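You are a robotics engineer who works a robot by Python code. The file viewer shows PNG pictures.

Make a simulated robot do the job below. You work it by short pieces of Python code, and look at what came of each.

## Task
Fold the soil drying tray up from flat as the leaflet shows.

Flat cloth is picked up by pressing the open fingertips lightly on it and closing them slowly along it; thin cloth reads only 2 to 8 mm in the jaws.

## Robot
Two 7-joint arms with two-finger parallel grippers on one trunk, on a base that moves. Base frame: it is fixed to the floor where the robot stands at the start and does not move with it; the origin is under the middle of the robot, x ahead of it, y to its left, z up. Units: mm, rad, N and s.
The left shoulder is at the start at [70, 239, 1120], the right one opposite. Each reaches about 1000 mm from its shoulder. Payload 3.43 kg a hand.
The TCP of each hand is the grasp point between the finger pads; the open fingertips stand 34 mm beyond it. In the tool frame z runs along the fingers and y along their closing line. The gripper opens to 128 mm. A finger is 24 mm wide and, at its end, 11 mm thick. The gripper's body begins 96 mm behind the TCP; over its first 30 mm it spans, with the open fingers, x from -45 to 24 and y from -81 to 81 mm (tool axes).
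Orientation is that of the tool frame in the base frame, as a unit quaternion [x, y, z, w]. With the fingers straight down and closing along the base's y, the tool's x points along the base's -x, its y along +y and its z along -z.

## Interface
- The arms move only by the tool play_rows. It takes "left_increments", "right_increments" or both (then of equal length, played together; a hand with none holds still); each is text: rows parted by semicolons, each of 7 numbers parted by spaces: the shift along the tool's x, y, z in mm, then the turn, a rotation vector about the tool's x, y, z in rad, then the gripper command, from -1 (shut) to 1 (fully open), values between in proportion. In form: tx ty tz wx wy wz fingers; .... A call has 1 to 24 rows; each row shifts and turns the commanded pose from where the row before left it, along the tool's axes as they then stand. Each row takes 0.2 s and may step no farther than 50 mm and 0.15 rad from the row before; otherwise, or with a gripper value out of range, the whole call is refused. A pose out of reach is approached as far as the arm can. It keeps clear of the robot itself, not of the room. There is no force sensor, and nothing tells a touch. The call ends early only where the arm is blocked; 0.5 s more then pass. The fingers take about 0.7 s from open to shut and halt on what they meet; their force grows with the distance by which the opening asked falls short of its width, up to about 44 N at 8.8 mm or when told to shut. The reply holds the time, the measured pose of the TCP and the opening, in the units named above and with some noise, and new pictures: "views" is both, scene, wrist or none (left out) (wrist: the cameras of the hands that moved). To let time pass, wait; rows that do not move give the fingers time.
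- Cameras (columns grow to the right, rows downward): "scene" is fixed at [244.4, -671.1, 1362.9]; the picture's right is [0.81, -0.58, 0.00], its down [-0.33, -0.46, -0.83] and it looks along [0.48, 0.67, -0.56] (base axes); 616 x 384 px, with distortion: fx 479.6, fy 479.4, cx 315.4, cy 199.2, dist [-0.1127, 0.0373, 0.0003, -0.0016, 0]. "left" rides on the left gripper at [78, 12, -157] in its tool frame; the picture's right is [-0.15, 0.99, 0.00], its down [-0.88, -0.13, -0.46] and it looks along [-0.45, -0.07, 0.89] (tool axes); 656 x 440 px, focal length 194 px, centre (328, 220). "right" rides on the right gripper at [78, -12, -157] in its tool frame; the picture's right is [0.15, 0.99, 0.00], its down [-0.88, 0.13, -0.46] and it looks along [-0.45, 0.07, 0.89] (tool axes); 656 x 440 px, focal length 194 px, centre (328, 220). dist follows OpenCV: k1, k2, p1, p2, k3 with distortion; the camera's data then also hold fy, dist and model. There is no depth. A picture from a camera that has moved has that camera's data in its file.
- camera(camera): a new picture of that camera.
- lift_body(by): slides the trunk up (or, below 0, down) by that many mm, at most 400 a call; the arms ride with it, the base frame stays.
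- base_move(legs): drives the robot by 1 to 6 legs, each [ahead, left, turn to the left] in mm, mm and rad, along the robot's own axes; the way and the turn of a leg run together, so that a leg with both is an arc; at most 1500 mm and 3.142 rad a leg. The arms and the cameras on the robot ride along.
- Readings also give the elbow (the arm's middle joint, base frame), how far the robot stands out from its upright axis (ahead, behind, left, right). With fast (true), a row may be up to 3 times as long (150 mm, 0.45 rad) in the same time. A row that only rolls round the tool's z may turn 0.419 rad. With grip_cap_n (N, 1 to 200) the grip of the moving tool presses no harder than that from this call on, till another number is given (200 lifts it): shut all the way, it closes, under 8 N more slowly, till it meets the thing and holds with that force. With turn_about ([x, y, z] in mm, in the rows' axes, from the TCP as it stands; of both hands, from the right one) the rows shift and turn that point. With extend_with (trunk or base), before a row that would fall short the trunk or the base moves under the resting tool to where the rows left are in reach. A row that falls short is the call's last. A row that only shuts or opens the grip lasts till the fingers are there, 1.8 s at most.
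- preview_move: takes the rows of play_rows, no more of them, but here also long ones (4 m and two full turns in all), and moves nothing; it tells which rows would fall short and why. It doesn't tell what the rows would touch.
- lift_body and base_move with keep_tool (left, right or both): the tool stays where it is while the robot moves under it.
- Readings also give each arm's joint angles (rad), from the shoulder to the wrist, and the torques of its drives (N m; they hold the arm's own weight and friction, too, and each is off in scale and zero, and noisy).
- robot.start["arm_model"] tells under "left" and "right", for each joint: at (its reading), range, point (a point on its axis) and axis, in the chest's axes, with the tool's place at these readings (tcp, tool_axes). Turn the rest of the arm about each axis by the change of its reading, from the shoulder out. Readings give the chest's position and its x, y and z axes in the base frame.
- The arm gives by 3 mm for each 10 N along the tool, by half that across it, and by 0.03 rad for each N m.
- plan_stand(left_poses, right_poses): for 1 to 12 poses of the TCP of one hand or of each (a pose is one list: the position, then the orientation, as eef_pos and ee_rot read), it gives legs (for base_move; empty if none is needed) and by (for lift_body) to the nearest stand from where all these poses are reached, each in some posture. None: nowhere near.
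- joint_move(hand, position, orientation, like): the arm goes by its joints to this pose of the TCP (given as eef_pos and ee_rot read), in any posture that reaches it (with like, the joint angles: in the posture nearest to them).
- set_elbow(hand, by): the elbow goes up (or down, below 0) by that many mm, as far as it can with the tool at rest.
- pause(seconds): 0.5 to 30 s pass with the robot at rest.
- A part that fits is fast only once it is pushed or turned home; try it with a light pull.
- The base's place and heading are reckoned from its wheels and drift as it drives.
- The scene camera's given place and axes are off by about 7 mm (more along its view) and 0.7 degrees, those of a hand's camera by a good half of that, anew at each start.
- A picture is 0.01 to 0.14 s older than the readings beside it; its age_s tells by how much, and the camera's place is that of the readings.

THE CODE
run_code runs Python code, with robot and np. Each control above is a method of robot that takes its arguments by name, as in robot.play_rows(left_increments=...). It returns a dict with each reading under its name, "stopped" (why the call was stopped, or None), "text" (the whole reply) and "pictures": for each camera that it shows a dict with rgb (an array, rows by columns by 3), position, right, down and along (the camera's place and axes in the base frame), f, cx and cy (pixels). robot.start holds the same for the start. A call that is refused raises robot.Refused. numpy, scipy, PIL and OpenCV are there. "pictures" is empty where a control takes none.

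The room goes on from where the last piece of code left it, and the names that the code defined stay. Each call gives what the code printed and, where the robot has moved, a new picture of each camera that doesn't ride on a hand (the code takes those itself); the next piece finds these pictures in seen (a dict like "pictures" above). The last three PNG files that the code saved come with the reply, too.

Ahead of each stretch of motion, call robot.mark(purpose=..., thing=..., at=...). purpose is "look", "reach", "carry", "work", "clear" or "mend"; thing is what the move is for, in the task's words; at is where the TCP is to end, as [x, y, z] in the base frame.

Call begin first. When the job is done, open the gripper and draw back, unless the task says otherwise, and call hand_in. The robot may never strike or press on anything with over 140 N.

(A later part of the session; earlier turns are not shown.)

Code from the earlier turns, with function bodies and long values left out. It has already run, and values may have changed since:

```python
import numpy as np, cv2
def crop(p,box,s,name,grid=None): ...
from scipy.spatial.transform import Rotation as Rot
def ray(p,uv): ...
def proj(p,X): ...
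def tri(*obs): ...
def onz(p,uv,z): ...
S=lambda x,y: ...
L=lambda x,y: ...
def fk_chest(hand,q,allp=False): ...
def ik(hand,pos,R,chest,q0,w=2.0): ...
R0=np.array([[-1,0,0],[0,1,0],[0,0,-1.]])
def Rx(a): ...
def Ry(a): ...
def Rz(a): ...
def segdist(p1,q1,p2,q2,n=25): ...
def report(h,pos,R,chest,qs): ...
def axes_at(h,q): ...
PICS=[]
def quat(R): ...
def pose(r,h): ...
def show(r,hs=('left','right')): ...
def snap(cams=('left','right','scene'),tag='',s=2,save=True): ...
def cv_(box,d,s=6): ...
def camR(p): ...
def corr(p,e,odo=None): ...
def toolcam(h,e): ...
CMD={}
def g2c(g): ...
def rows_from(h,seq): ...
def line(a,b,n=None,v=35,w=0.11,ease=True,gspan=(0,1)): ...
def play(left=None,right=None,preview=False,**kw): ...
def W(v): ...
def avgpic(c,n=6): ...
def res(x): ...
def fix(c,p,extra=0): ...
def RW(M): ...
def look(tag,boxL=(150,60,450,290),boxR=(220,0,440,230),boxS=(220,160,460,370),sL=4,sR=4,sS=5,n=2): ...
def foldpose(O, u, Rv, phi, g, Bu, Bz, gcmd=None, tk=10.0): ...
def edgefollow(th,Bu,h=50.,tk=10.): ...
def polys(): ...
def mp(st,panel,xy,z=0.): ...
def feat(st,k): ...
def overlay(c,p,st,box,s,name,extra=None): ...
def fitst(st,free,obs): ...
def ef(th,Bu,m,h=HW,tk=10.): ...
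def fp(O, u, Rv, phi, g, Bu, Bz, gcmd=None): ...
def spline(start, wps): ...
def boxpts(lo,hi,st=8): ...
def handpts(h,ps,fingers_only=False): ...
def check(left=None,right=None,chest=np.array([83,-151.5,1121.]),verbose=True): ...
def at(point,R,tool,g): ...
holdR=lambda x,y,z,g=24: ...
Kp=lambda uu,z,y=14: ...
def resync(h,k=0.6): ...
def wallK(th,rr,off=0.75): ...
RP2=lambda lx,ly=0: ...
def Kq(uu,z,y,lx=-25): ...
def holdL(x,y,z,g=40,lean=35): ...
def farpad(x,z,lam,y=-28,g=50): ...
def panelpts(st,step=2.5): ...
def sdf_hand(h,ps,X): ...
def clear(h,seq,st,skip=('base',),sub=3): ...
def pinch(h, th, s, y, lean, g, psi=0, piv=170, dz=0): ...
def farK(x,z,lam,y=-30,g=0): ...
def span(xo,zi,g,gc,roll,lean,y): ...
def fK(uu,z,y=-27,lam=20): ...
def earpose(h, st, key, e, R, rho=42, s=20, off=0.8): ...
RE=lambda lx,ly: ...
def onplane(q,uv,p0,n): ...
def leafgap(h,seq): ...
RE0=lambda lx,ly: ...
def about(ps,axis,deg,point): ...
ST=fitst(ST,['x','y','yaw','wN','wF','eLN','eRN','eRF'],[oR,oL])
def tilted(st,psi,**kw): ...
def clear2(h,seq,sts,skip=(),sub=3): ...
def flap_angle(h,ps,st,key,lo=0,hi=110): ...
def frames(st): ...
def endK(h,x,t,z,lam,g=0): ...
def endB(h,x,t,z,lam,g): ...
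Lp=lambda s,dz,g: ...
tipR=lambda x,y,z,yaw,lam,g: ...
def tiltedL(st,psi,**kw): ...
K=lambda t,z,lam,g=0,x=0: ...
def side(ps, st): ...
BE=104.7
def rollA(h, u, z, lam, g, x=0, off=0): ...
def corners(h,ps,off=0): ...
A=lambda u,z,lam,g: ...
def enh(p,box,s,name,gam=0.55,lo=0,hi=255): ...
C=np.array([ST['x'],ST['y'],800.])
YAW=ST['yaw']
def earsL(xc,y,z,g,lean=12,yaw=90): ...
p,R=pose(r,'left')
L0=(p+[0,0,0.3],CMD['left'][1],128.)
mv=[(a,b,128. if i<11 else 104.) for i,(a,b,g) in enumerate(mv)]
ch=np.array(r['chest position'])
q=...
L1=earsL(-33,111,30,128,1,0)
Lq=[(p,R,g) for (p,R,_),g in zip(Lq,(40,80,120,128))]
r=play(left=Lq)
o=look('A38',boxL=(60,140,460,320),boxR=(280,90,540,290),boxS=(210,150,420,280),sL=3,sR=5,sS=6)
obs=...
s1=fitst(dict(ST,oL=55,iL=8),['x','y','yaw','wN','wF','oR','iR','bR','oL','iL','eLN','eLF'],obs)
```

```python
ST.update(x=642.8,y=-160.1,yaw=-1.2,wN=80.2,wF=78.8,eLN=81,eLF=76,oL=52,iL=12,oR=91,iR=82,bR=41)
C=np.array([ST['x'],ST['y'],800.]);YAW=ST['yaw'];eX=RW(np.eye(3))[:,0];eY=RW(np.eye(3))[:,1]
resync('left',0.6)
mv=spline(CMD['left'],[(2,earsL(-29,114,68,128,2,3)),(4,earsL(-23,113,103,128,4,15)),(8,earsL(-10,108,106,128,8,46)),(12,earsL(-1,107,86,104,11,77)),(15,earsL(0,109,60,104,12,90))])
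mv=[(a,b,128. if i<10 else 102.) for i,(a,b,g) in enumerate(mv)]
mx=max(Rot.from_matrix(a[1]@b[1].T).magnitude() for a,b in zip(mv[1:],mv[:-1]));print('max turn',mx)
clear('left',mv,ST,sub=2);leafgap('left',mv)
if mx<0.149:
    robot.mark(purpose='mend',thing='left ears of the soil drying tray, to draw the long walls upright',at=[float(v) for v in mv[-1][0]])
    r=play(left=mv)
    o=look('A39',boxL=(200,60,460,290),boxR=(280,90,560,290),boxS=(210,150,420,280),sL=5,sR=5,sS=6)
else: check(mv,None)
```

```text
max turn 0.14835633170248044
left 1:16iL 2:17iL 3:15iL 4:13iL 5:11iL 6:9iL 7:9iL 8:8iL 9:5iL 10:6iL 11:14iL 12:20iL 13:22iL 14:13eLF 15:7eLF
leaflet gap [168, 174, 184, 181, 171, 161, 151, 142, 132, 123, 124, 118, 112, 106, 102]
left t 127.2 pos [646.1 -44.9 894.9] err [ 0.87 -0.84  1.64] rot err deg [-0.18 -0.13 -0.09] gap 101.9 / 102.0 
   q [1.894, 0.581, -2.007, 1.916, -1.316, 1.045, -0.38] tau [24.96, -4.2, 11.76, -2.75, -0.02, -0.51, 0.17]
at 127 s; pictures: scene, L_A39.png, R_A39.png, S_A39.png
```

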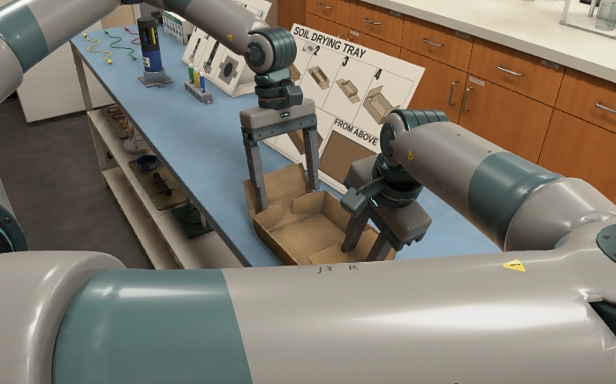

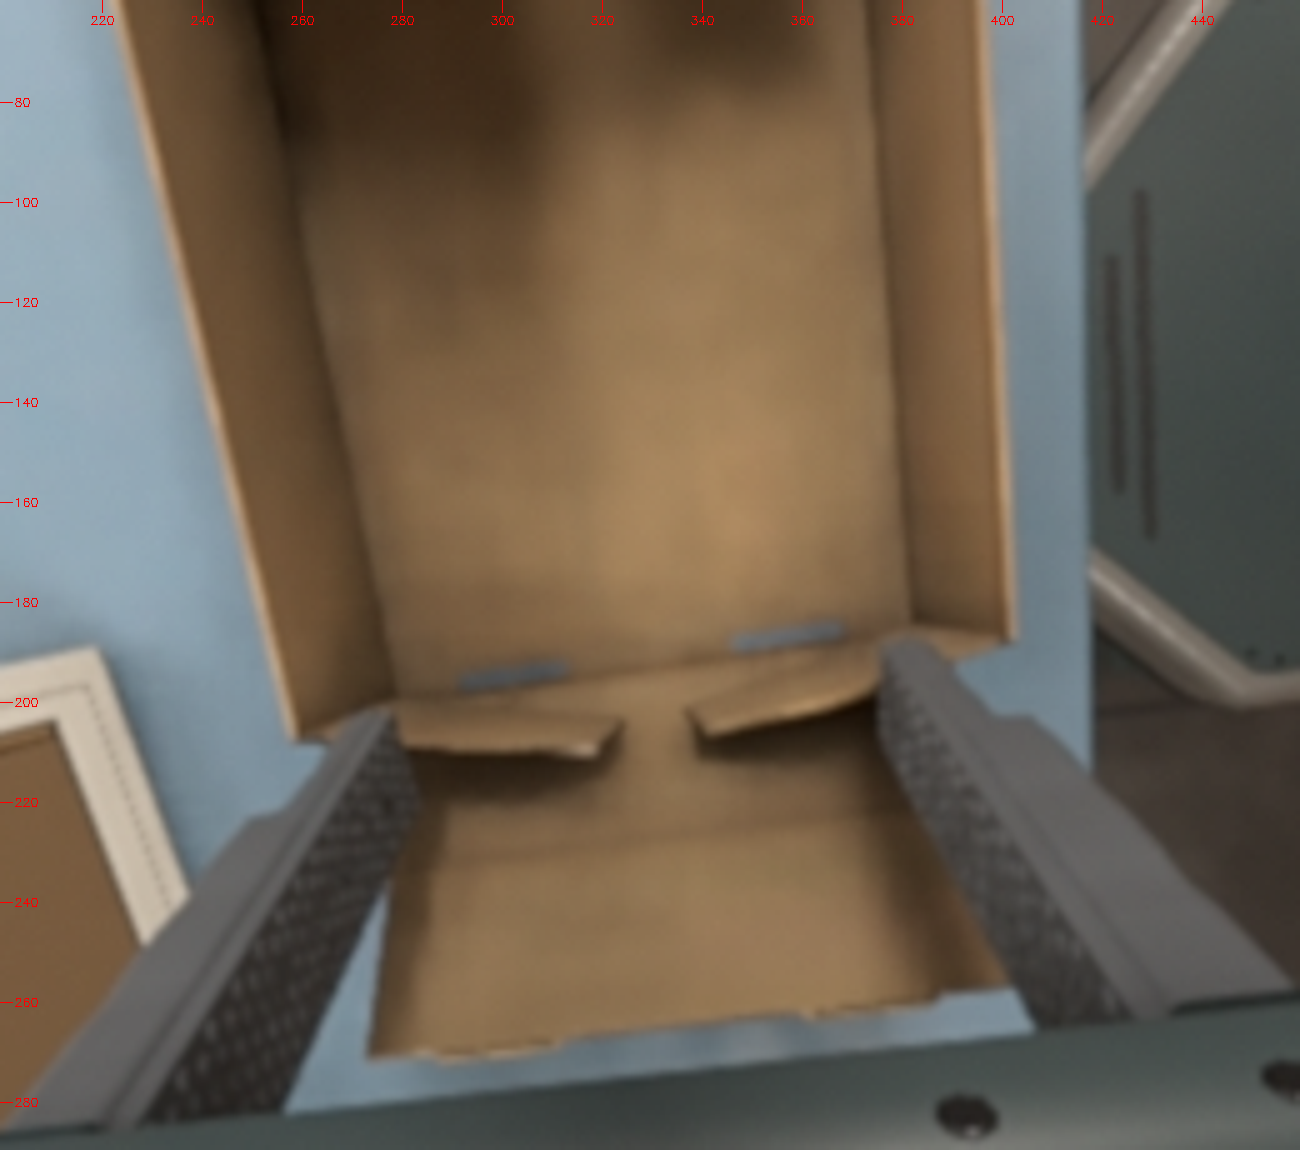

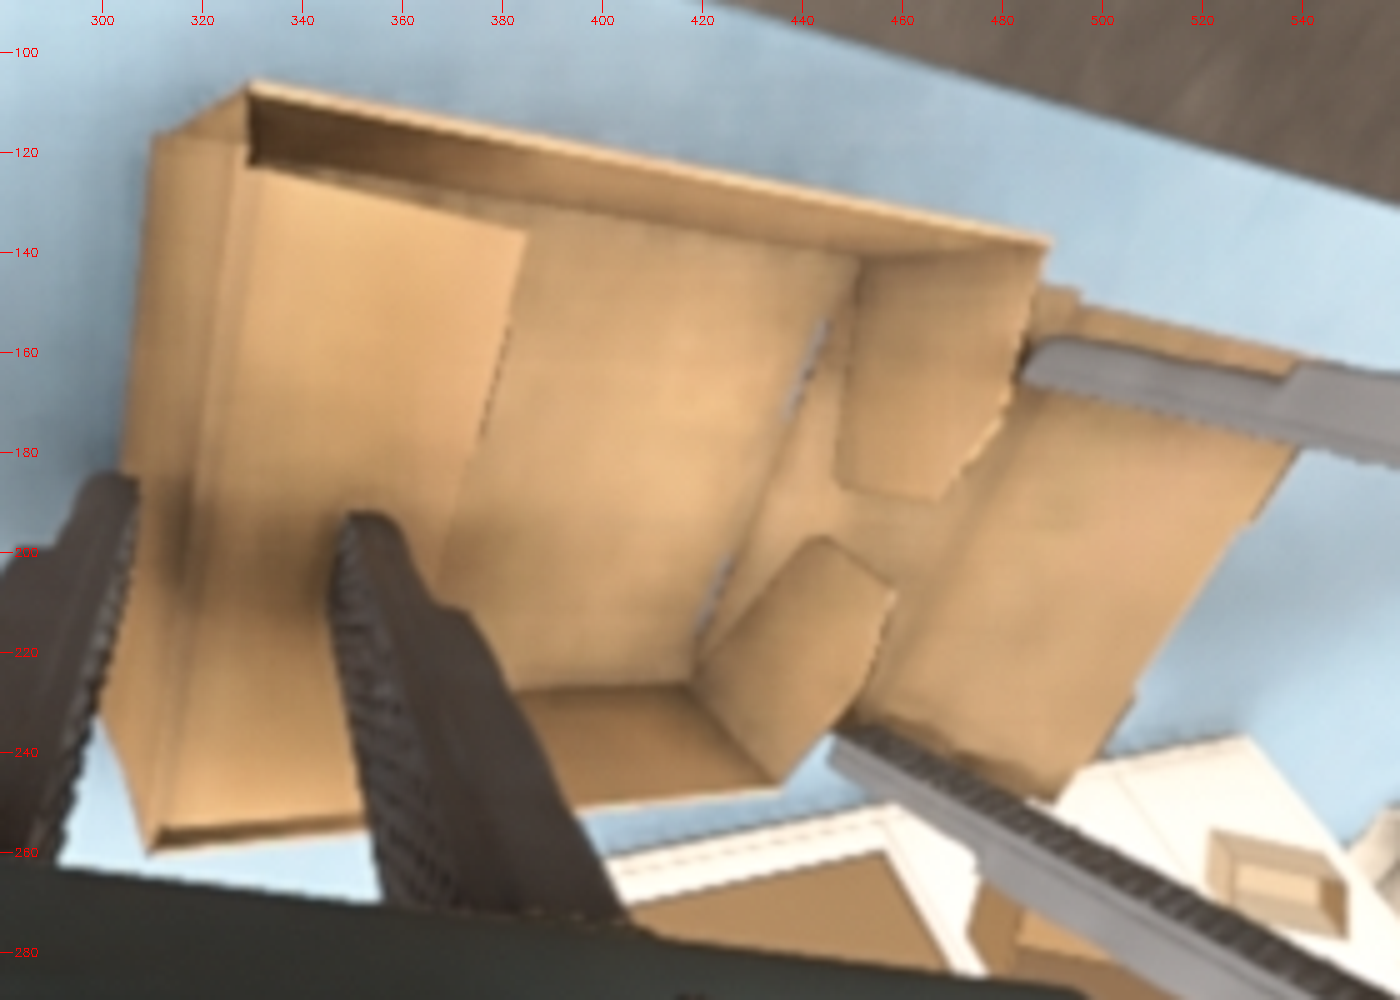

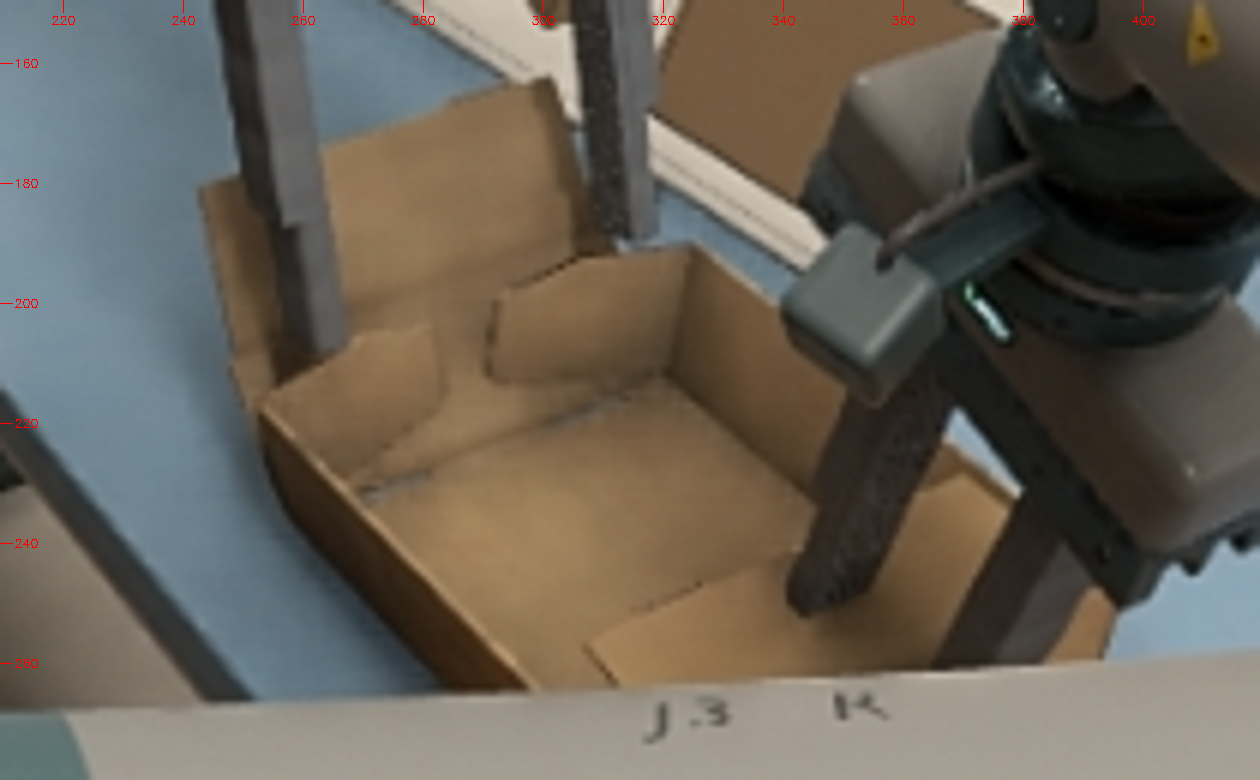

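```python
obs=[('left',o['left'],cv_((200,60),{'wLF':(298,738),'wLN':(1012,637),'bLF':(392,698),'bLN':(913,624),'sLF':(513,675),'sLN':(788,636),'eLF':(593,752),'eLN':(708,733),'dLF':(622,722),'dLN':(688,712),'iLF':(370,1057)},5))]
s1=fitst(ST,['x','y','yaw','wN','wF','eLN','eLF','oL'],obs)
p,R=pose(r,'left')
for k in ('cLN','cLF','wLN','wLF'): print(k,'tool',((feat(s1,k)-p)@R).round(1),'tray',(Rz(-YAW)@(feat(s1,k)-C)).round(1))
print('tip centre',(Rz(-YAW)@(p+R@np.array([0,0,34])-C)).round(1))
for th in (80,83,86,88,90):
    s=dict(s1,wN=th,wF=th);print(th,[(Rz(-YAW)@(mp(s,'eLF',xy)-C)).round(1).tolist() for xy in ((48.8,0),(47.65,20),(46.5,40))])
# outline of the ear's top edge from the side picture
crop(o['right'],(430,130,500,250),9,'z1.png',10)
overlay('right',o['right'],dict(s1,x=ST['x'],y=ST['y'],yaw=ST['yaw']),(410,130,510,255),8,'ovR.png')
```

```text
{'x': 643.6, 'y': -159.3, 'yaw': -1.2, 'wN': 80.1, 'eRN': 100.0, 'eLN': 79.3, 'wF': 80.3, 'eRF': 95.0, 'eLF': 78.7, 'oL': 49.5, 'iL': 12.0, 'oR': 91.0, 'iR': 82.0, 'bR': 41.0} rms px 0.42 max 0.8
cLN tool [-4.7 41.  41.4] tray [-40.1 111.2  53.3]
cLF tool [ -5.3 -40.6  41.6] tray [ 41.6 111.6  53.2]
wLN tool [ 1.9 80.3 46.3] tray [-79.4 103.8  49.8]
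wLF tool [  1.5 -79.8  46.6] tray [ 80.8 103.8  49.8]
tip centre [  1.  108.1  61.7]
80 [[80.9, 103.8, 48.8], [61.3, 107.7, 51.1], [41.8, 111.6, 53.4]]
83 [[78.3, 103.8, 49.2], [58.7, 107.7, 50.4], [39.1, 111.6, 51.7]]
86 [[75.8, 103.8, 49.4], [56.1, 107.7, 49.7], [36.5, 111.6, 49.9]]
88 [[74.1, 103.8, 49.5], [54.4, 107.7, 49.1], [34.8, 111.6, 48.6]]
90 [[72.4, 103.8, 49.5], [52.8, 107.7, 48.4], [33.2, 111.6, 47.2]]
at 127 s; pictures: z1.png, ovR.png
```

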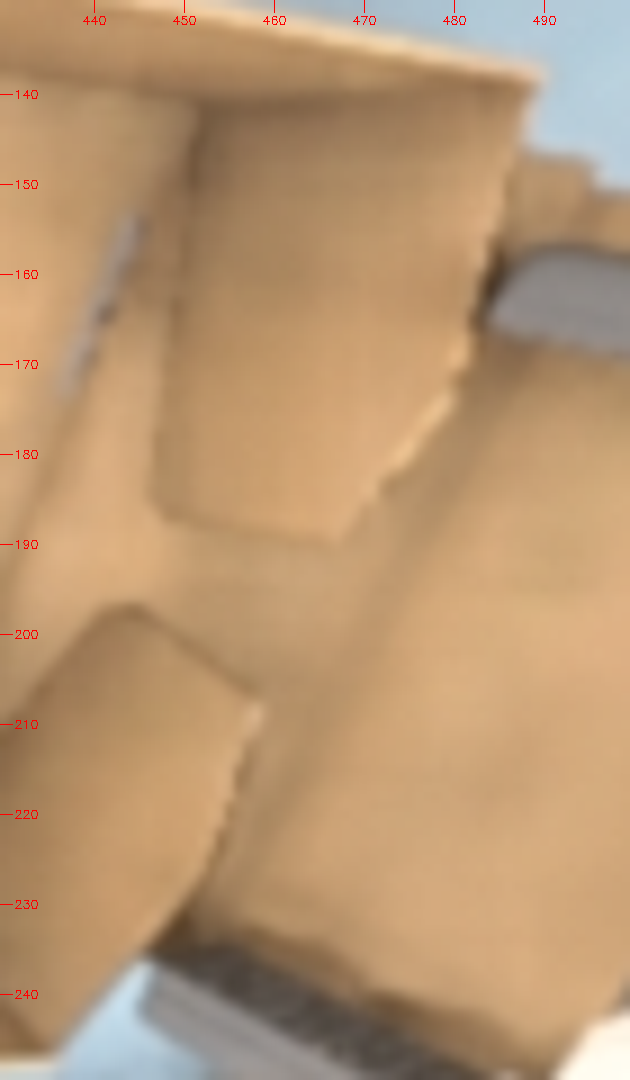

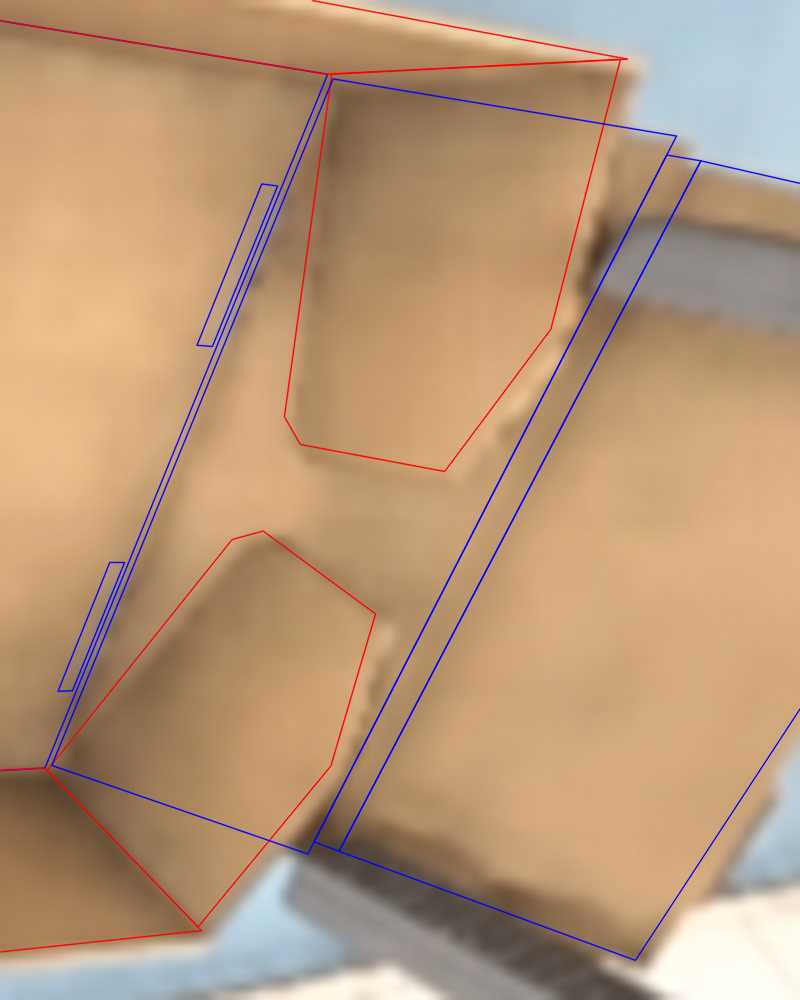

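```python
ST.update(x=643.4,y=-159.5,yaw=-1.2)
C=np.array([ST['x'],ST['y'],800.]);YAW=ST['yaw'];eX=RW(np.eye(3))[:,0];eY=RW(np.eye(3))[:,1]
resync('left',0.85);resync('right',0.7)
zs=[55,51.5,50.6,49.4,48.2,47.2,46.9,46.9,46.9];gs=[102,102,102,102,96,90,85,80,76]
Lq=[earsL(0.3,108.3,z,g) for z,g in zip(zs,gs)]
R1=(CMD['right'][0]-4.5*eY+[0,0,0.5],CMD['right'][1],40.)
Rq=line(CMD['right'],R1,n=3,ease=False)
robot.mark(purpose='mend',thing='long walls of the soil drying tray: draw them upright by the left ears',at=[float(v) for v in Lq[-1][0]])
r=play(left=Lq,right=Rq)
o=look('A40',boxL=(180,0,460,290),boxR=(280,90,560,290),boxS=(210,150,420,280),sL=4,sR=5,sS=6)
p,R=pose(r,'right');print(corners('right',(p,R,r['right_finger_gap'])))
```

```text
left t 129.9 pos [646.6 -42.3 882.7] err [0.48 1.86 2.54] rot err deg [-0.09 -0.05 -0.02] gap 75.7 / 76 
   q [1.874, 0.578, -2.012, 1.909, -1.333, 1.035, -0.377] tau [20.47, -5.17, 7.89, -1.72, -0.16, 0.15, 0.26]
right t 129.9 pos [ 641.1 -271.   884.6] err [ 1.05 -0.81 -0.27] rot err deg [0.13 0.06 0.01] gap 40.0 / 40.0 
   q [1.705, 0.723, -1.787, 1.962, -1.422, 1.098, -1.923] tau [19.92, -1.33, 7.58, 0.09, -0.11, -0.31, 0.19]
[(33.1, 62.4), (23.2, 59.0), (-14.7, 45.9)]
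at 130 s; pictures: scene, L_A40.png, R_A40.png, S_A40.png
```

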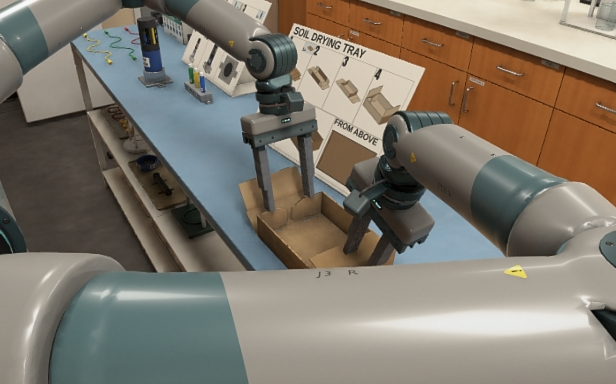

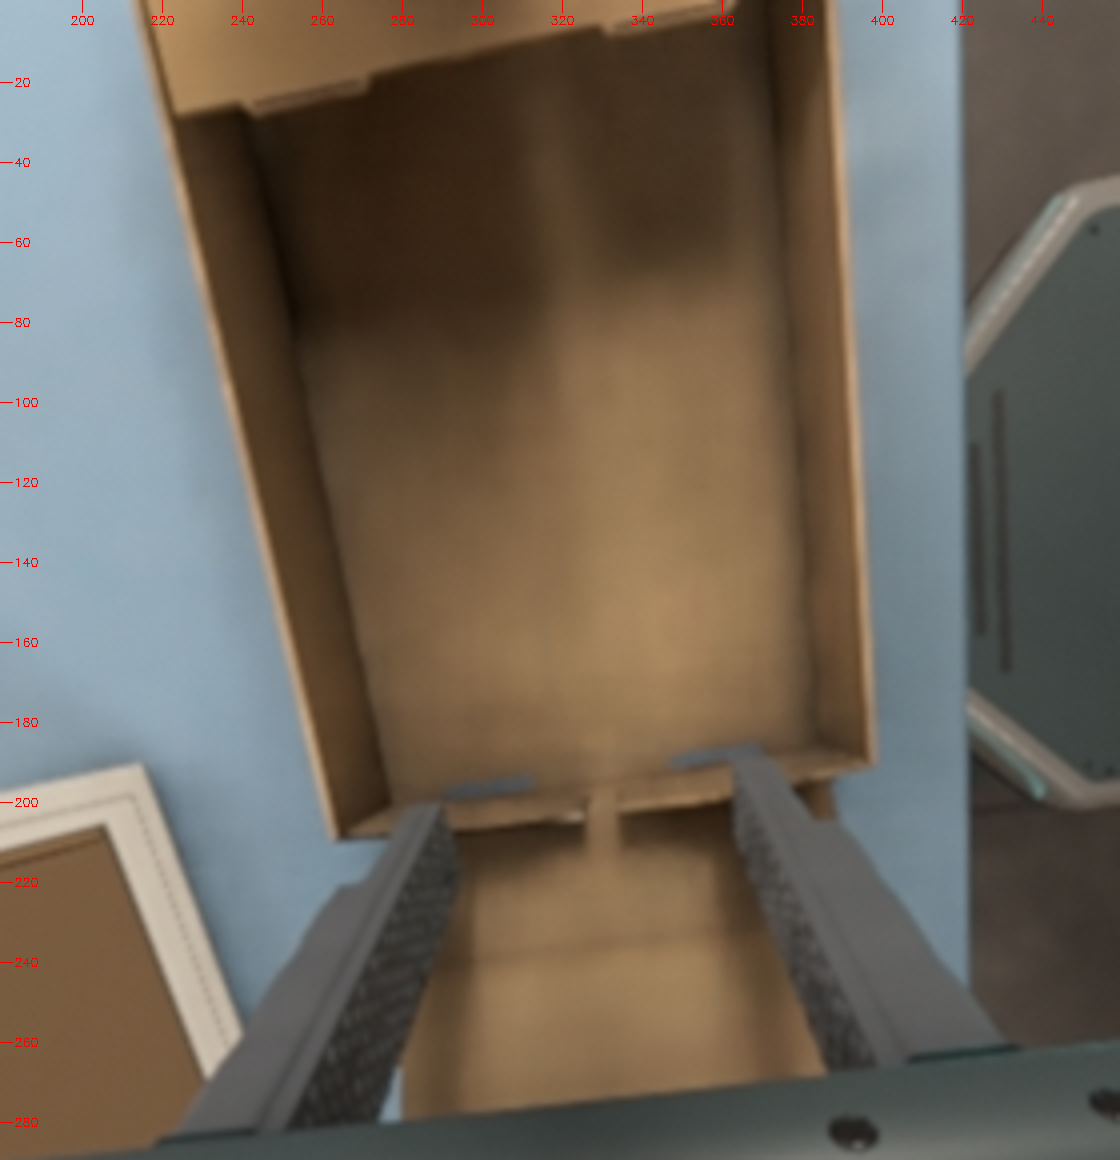

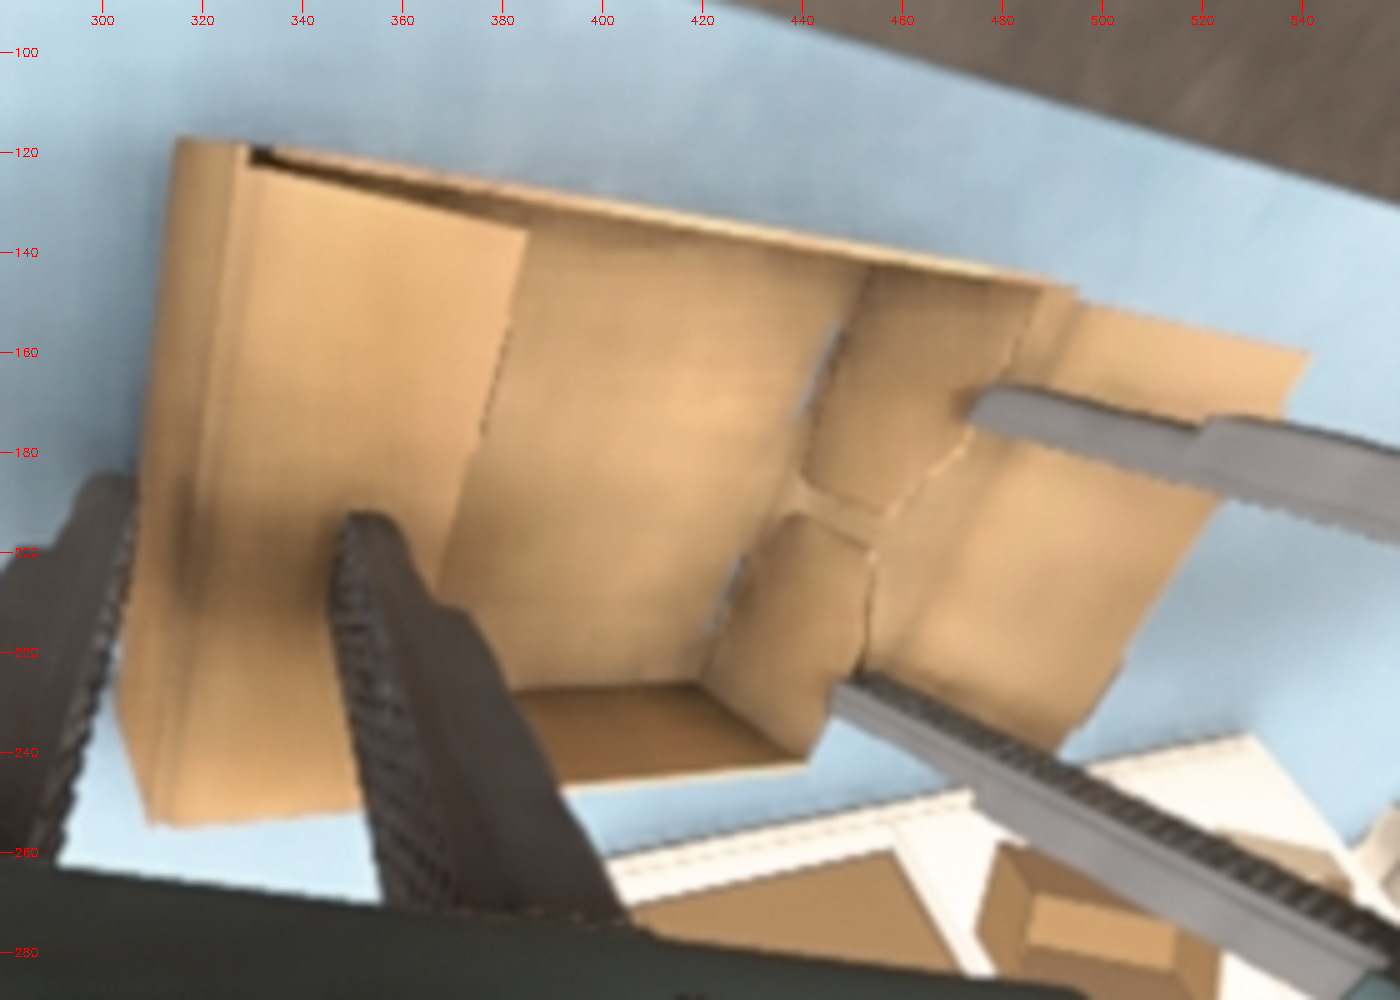

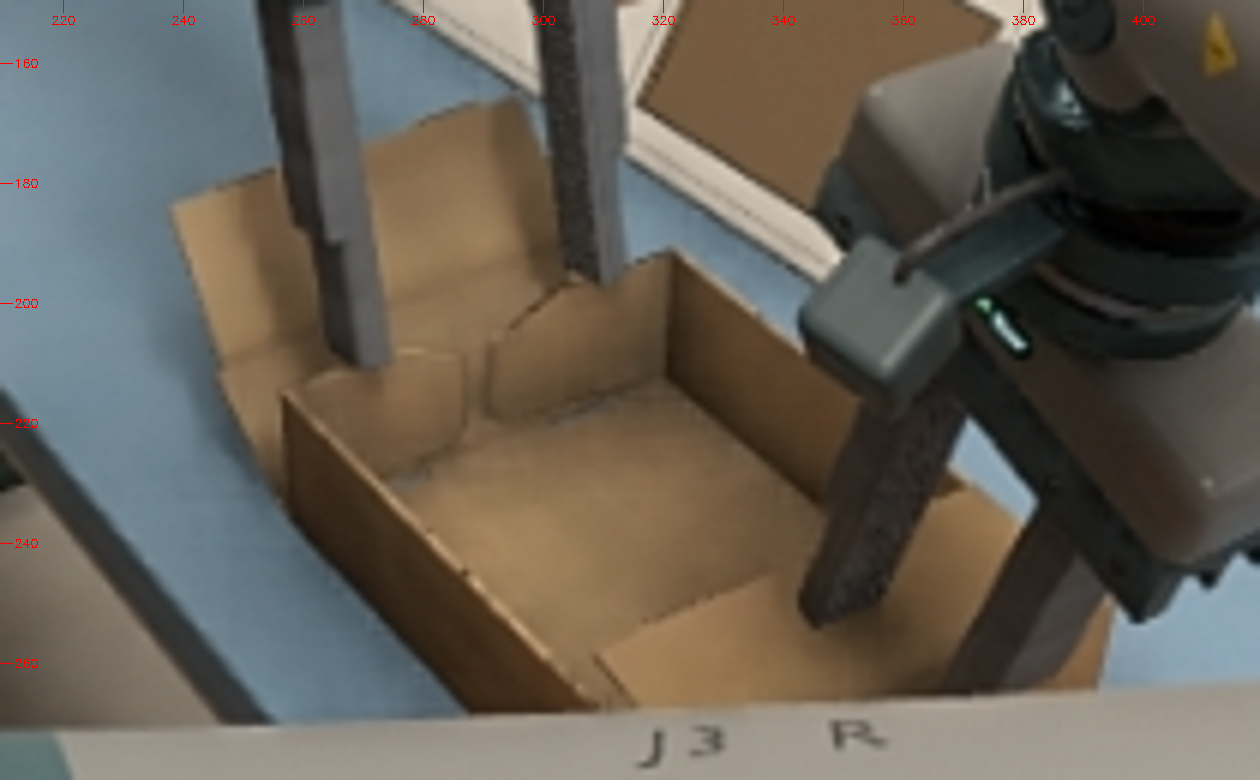

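```python
obs=[('right',o['right'],cv_((280,90),{'bRN':(182,139),'oRN':(243,146),'jRN':(264,165),'iRN':(529,232),'wLF':(807,762),'bLF':(699,681),'bLN':(870,270),'jRF':(172,826),'iLN':(1308,353)},5)),
     ('left',o['left'],cv_((180,0),{'iRF':(176,116),'wLF':(337,836),'wLN':(873,762),'sLF':(489,787),'sLN':(717,755),'bLF':(392,806)},4))]
s0=dict(ST,wN=90,wF=90,eLN=85,eLF=85,oR=86,iR=82,bR=41,oL=45,iL=8)
s1=fitst(s0,['x','y','yaw','wN','wF','oR','iR','oL'],obs)
s2=fitst(s1,['x','y','yaw','oR','iR'],[('right',o['right'],{k:v for k,v in obs[0][2].items() if k[1]=='R'})])
for s in (s1,s2):
  for k in ('bRN','oRN','jRN','iRN'): 
    v=Rz(-YAW)@(feat(s,k)-C);print(k,'x',v[0].round(1),'u',(BE+v[1]).round(1),'z',v[2].round(1))
overlay('right',o['right'],s2,(290,105,410,265),7,'ovR.png')
crop(o['right'],(305,108,365,148),18,'z1.png',10)
```

```text
{'x': 643.5, 'y': -159.8, 'yaw': -1.3, 'wN': 89.0, 'eRN': 100.0, 'eLN': 85.0, 'wF': 91.6, 'eRF': 95.0, 'eLF': 85.0, 'oL': 34.3, 'iL': 8.0, 'oR': 87.6, 'iR': 90.8, 'bR': 41.0} rms px 1.13 max 4.0
{'x': 643.0, 'y': -160.3, 'yaw': -1.2, 'wN': 89.0, 'eRN': 100.0, 'eLN': 85.0, 'wF': 91.6, 'eRF': 95.0, 'eLF': 85.0, 'oL': 34.3, 'iL': 8.0, 'oR': 87.3, 'iR': 87.1, 'bR': 41.0} rms px 0.6 max 1.4
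bRN x -71.6 u 1.5 z 1.5
oRN x -71.0 u -2.4 z 52.3
jRN x -68.0 u 0.5 z 56.0
iRN x -65.1 u 50.6 z 57.4
bRN x -71.9 u 0.9 z 1.5
oRN x -71.3 u -3.3 z 52.3
jRN x -68.3 u -0.4 z 56.0
iRN x -65.5 u 49.5 z 60.9
at 130 s; pictures: ovR.png, z1.png
```

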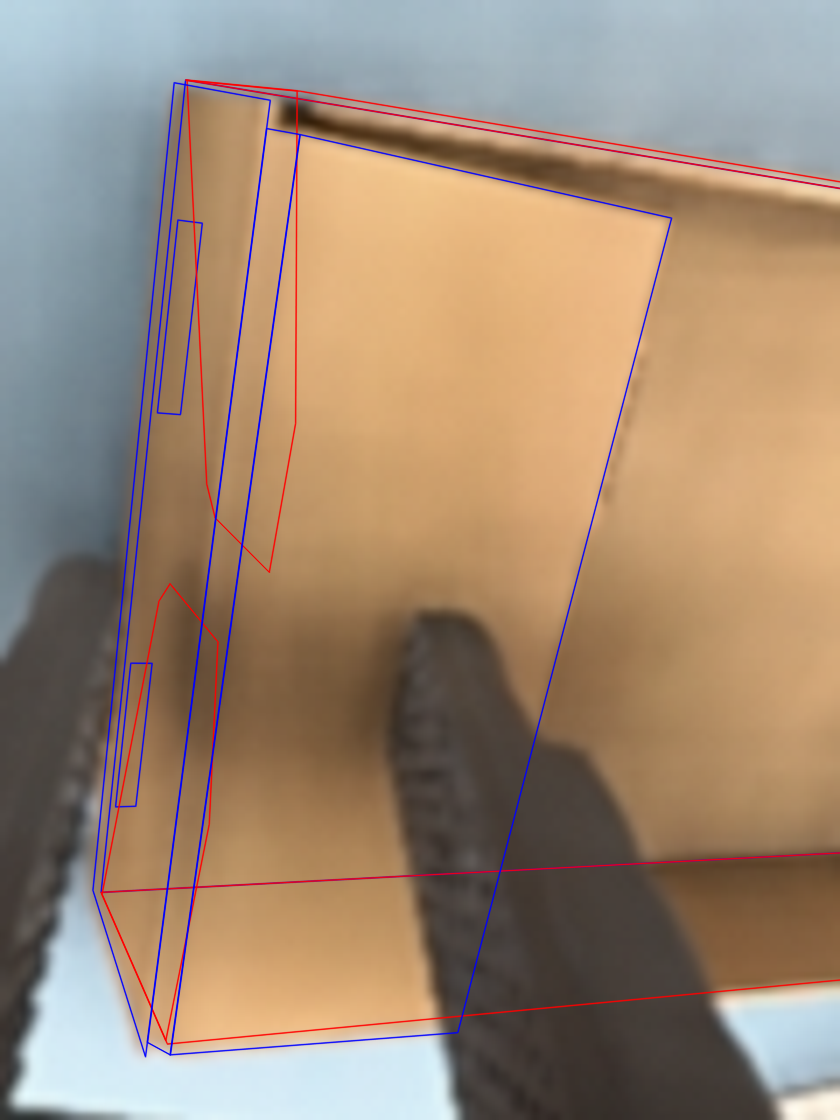

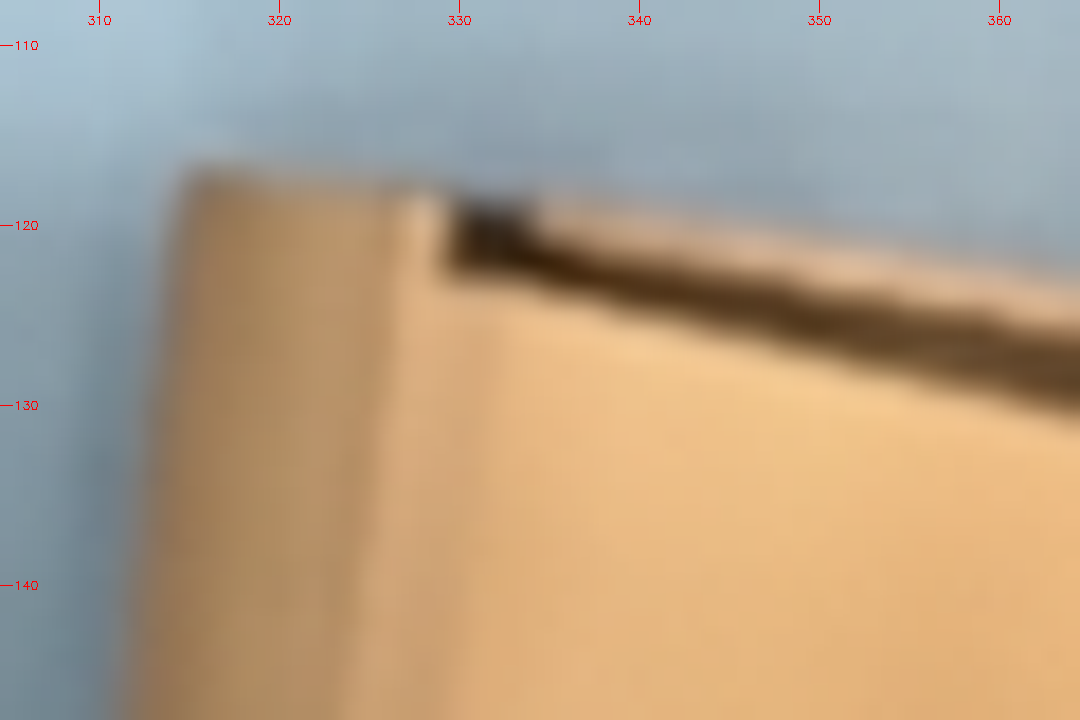

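```python
resync('right',0.7)
OFF=1.0
A=lambda u,z,lam,g:rollA('right',u,z,lam,g,0,OFF)
def lag(seq,g0,d=1):
    gs=[g0]*d+[p[2] for p in seq];seq=list(seq)+[seq[-1]]*d
    return [(p,R,g) for (p,R,_),g in zip(seq,gs)]
print(corners('right',CMD['right'],OFF))
Rq=lag([A(25,55,17.5,37),A(25.8,50.5,15,34),A(25.8,46,12,31),A(25,42,9,28)],40.)
robot.mark(purpose='work',thing='right inner wall of the soil drying tray',at=[float(v) for v in A(13.5,28,0,15)[0]])
r=play(right=Rq)
p,R=pose(r,'right');print(corners('right',(p,R,r['right_finger_gap']),OFF))
if p[2]-CMD['right'][0][2]<3:
    Rq=lag([A(23.2,37.5,6,25),A(20.5,33.5,3.5,22),A(17.2,30,1.5,18.5),A(13.5,28,0,15)],28.)
    r=play(right=Rq)
    p,R=pose(r,'right');print(corners('right',(p,R,r['right_finger_gap']),OFF))
o=look('A41',boxL=(180,0,460,240),boxR=(270,90,470,290),boxS=(230,160,440,300),sL=4,sR=6,sS=6)
```

```text
[(34.3, 62.4), (24.4, 59.0), (-13.5, 46.0)]
right t 131.8 pos [ 641.8 -258.7  872.7] err [ 0.49  0.62 -0.69] rot err deg [-0.17 -0.36 -0.09] gap 25.9 / 28 
   q [1.738, 0.597, -1.84, 1.927, -1.466, 1.21, -1.827] tau [20.72, -1.35, 7.84, -0.28, 0.12, -0.64, 0.14]
[(34.9, 42.7), (24.5, 41.1), (-1.1, 37.1)]
right t 133.1 pos [ 642.1 -257.2  862.4] err [0.79 1.98 0.4 ] rot err deg [-0.34 -0.11  0.17] gap 14.7 / 15 
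   q [1.759, 0.497, -1.888, 1.888, -1.487, 1.311, -1.77] tau [21.19, -1.2, 6.92, -0.8, -0.12, -0.88, 0.14]
[(25.6, 28.3), (15.1, 28.4), (0.4, 28.4)]
at 133 s; pictures: scene, L_A41.png, R_A41.png, S_A41.png
```

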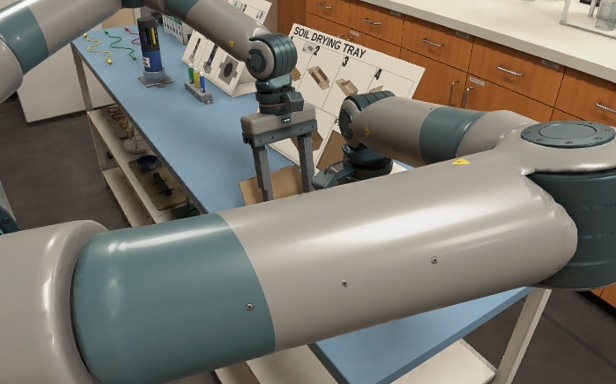

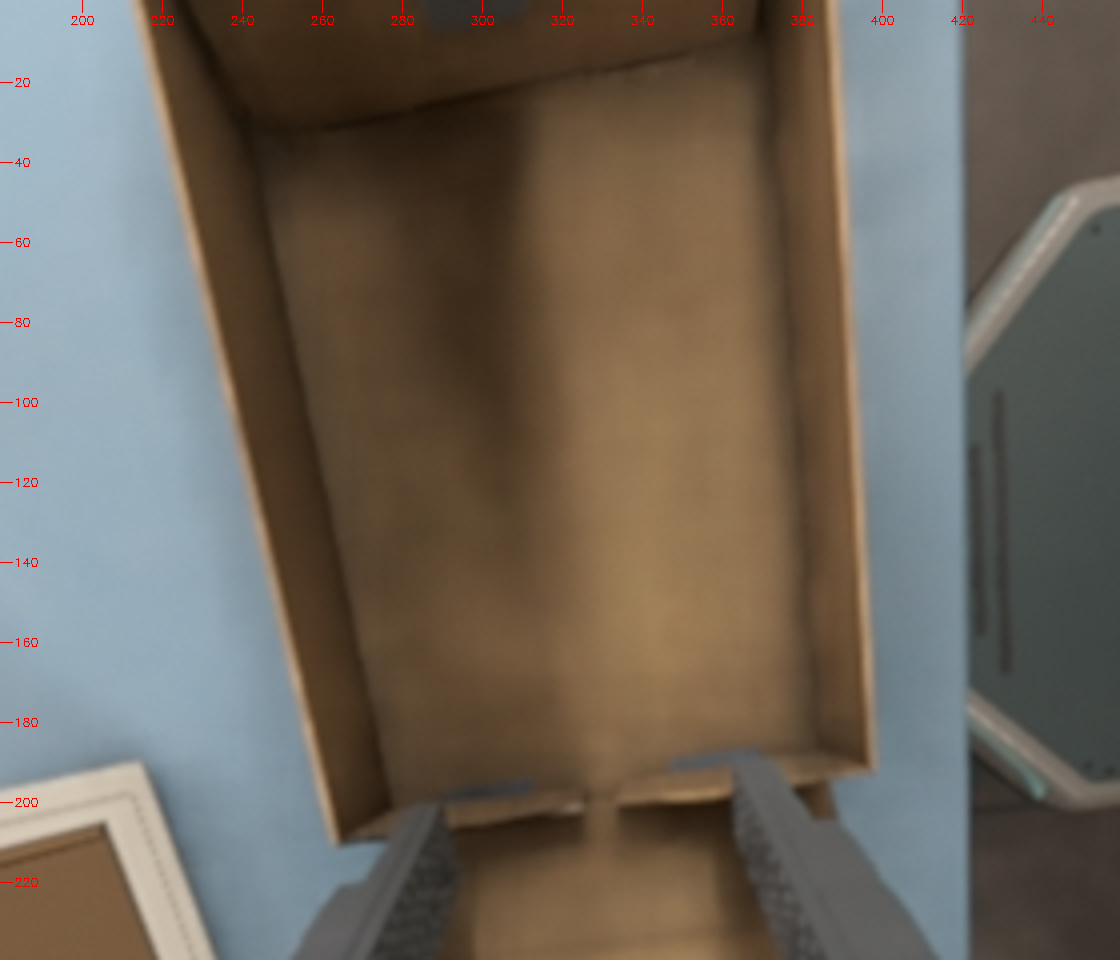

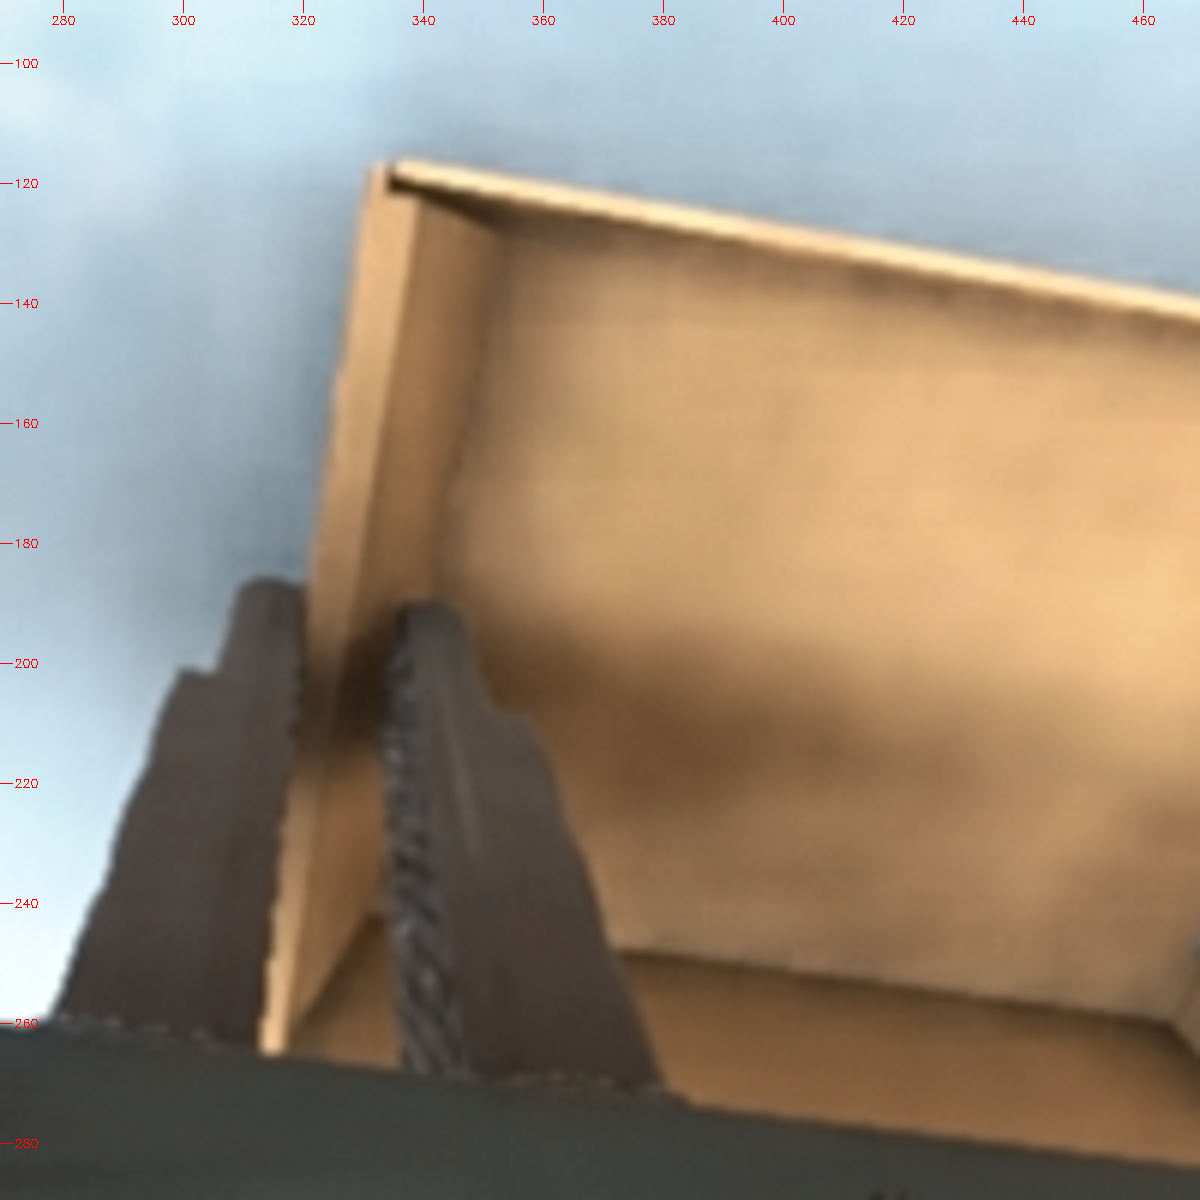

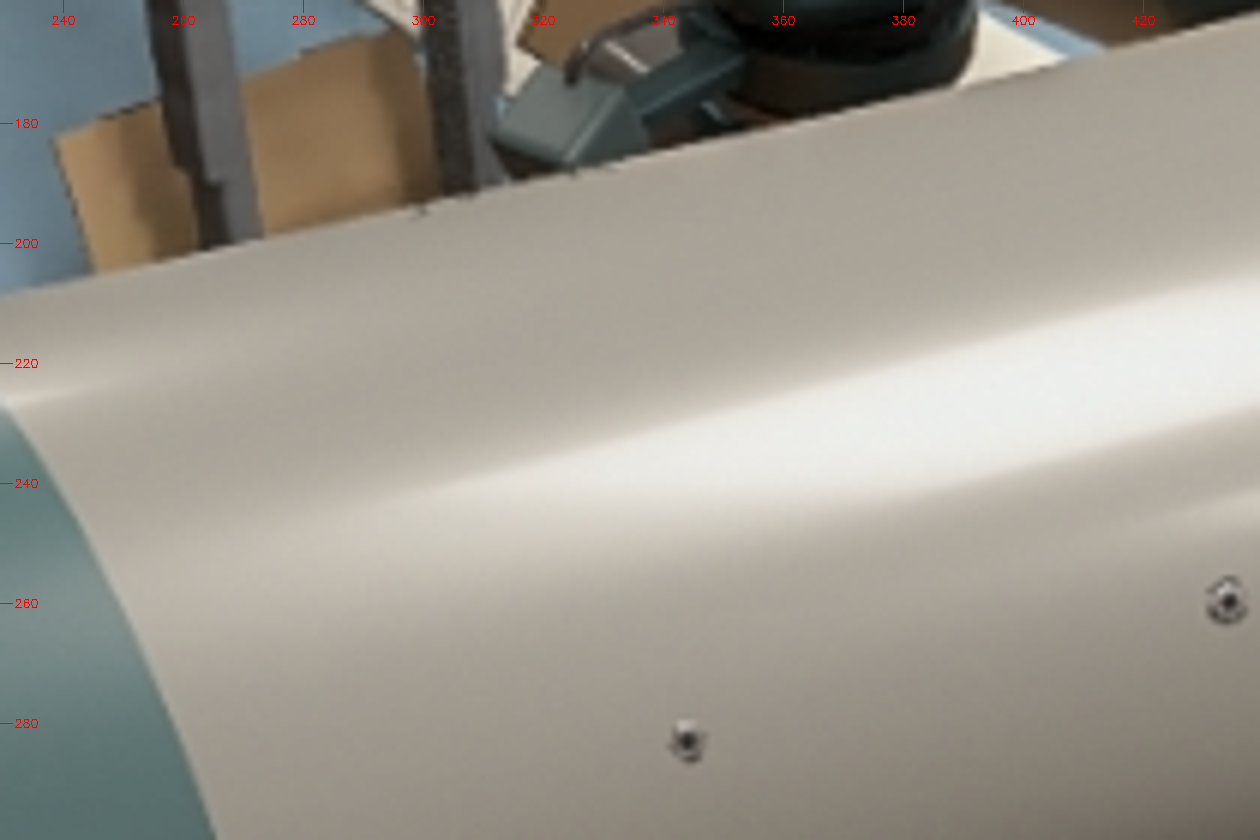

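```python
resync('right',0.9)
P0=CMD['right'][0].copy();Rr=RW(R0)
Rq=[(P0-2.3*eY,Rr,15.),(P0-4.4*eY,Rr,11.),(P0-4.6*eY,Rr,7.),(P0-4.6*eY,Rr,3.5),(P0-4.6*eY,Rr,3.5)]
robot.mark(purpose='work',thing='right inner wall: press it out against the ears',at=[float(v) for v in Rq[-1][0]])
r=play(right=Rq)
p,R=pose(r,'right');print(corners('right',(p,R,r['right_finger_gap']),OFF))
o={c:avgpic(c,4) for c in ('left','right')};PICS.append(('A42',o))
enh(o['left'],(220,0,400,60),7,'z1.png',0.7,5,140)
crop(o['right'],(300,105,380,275),7,'z2.png',10)
```

```text
right t 134.9 pos [ 640.7 -261.   862.2] err [-1.22  1.   -0.16] rot err deg [ 1.26 -0.13 -0.06] gap 11.5 / 3.5 
   q [1.754, 0.524, -1.88, 1.902, -1.489, 1.292, -1.777] tau [20.49, 0.47, 5.66, -0.18, -0.11, 1.72, 0.05]
[(21.2, 28.6), (10.7, 28.3), (-0.8, 28.1)]
at 135 s; pictures: scene, z1.png, z2.png
```

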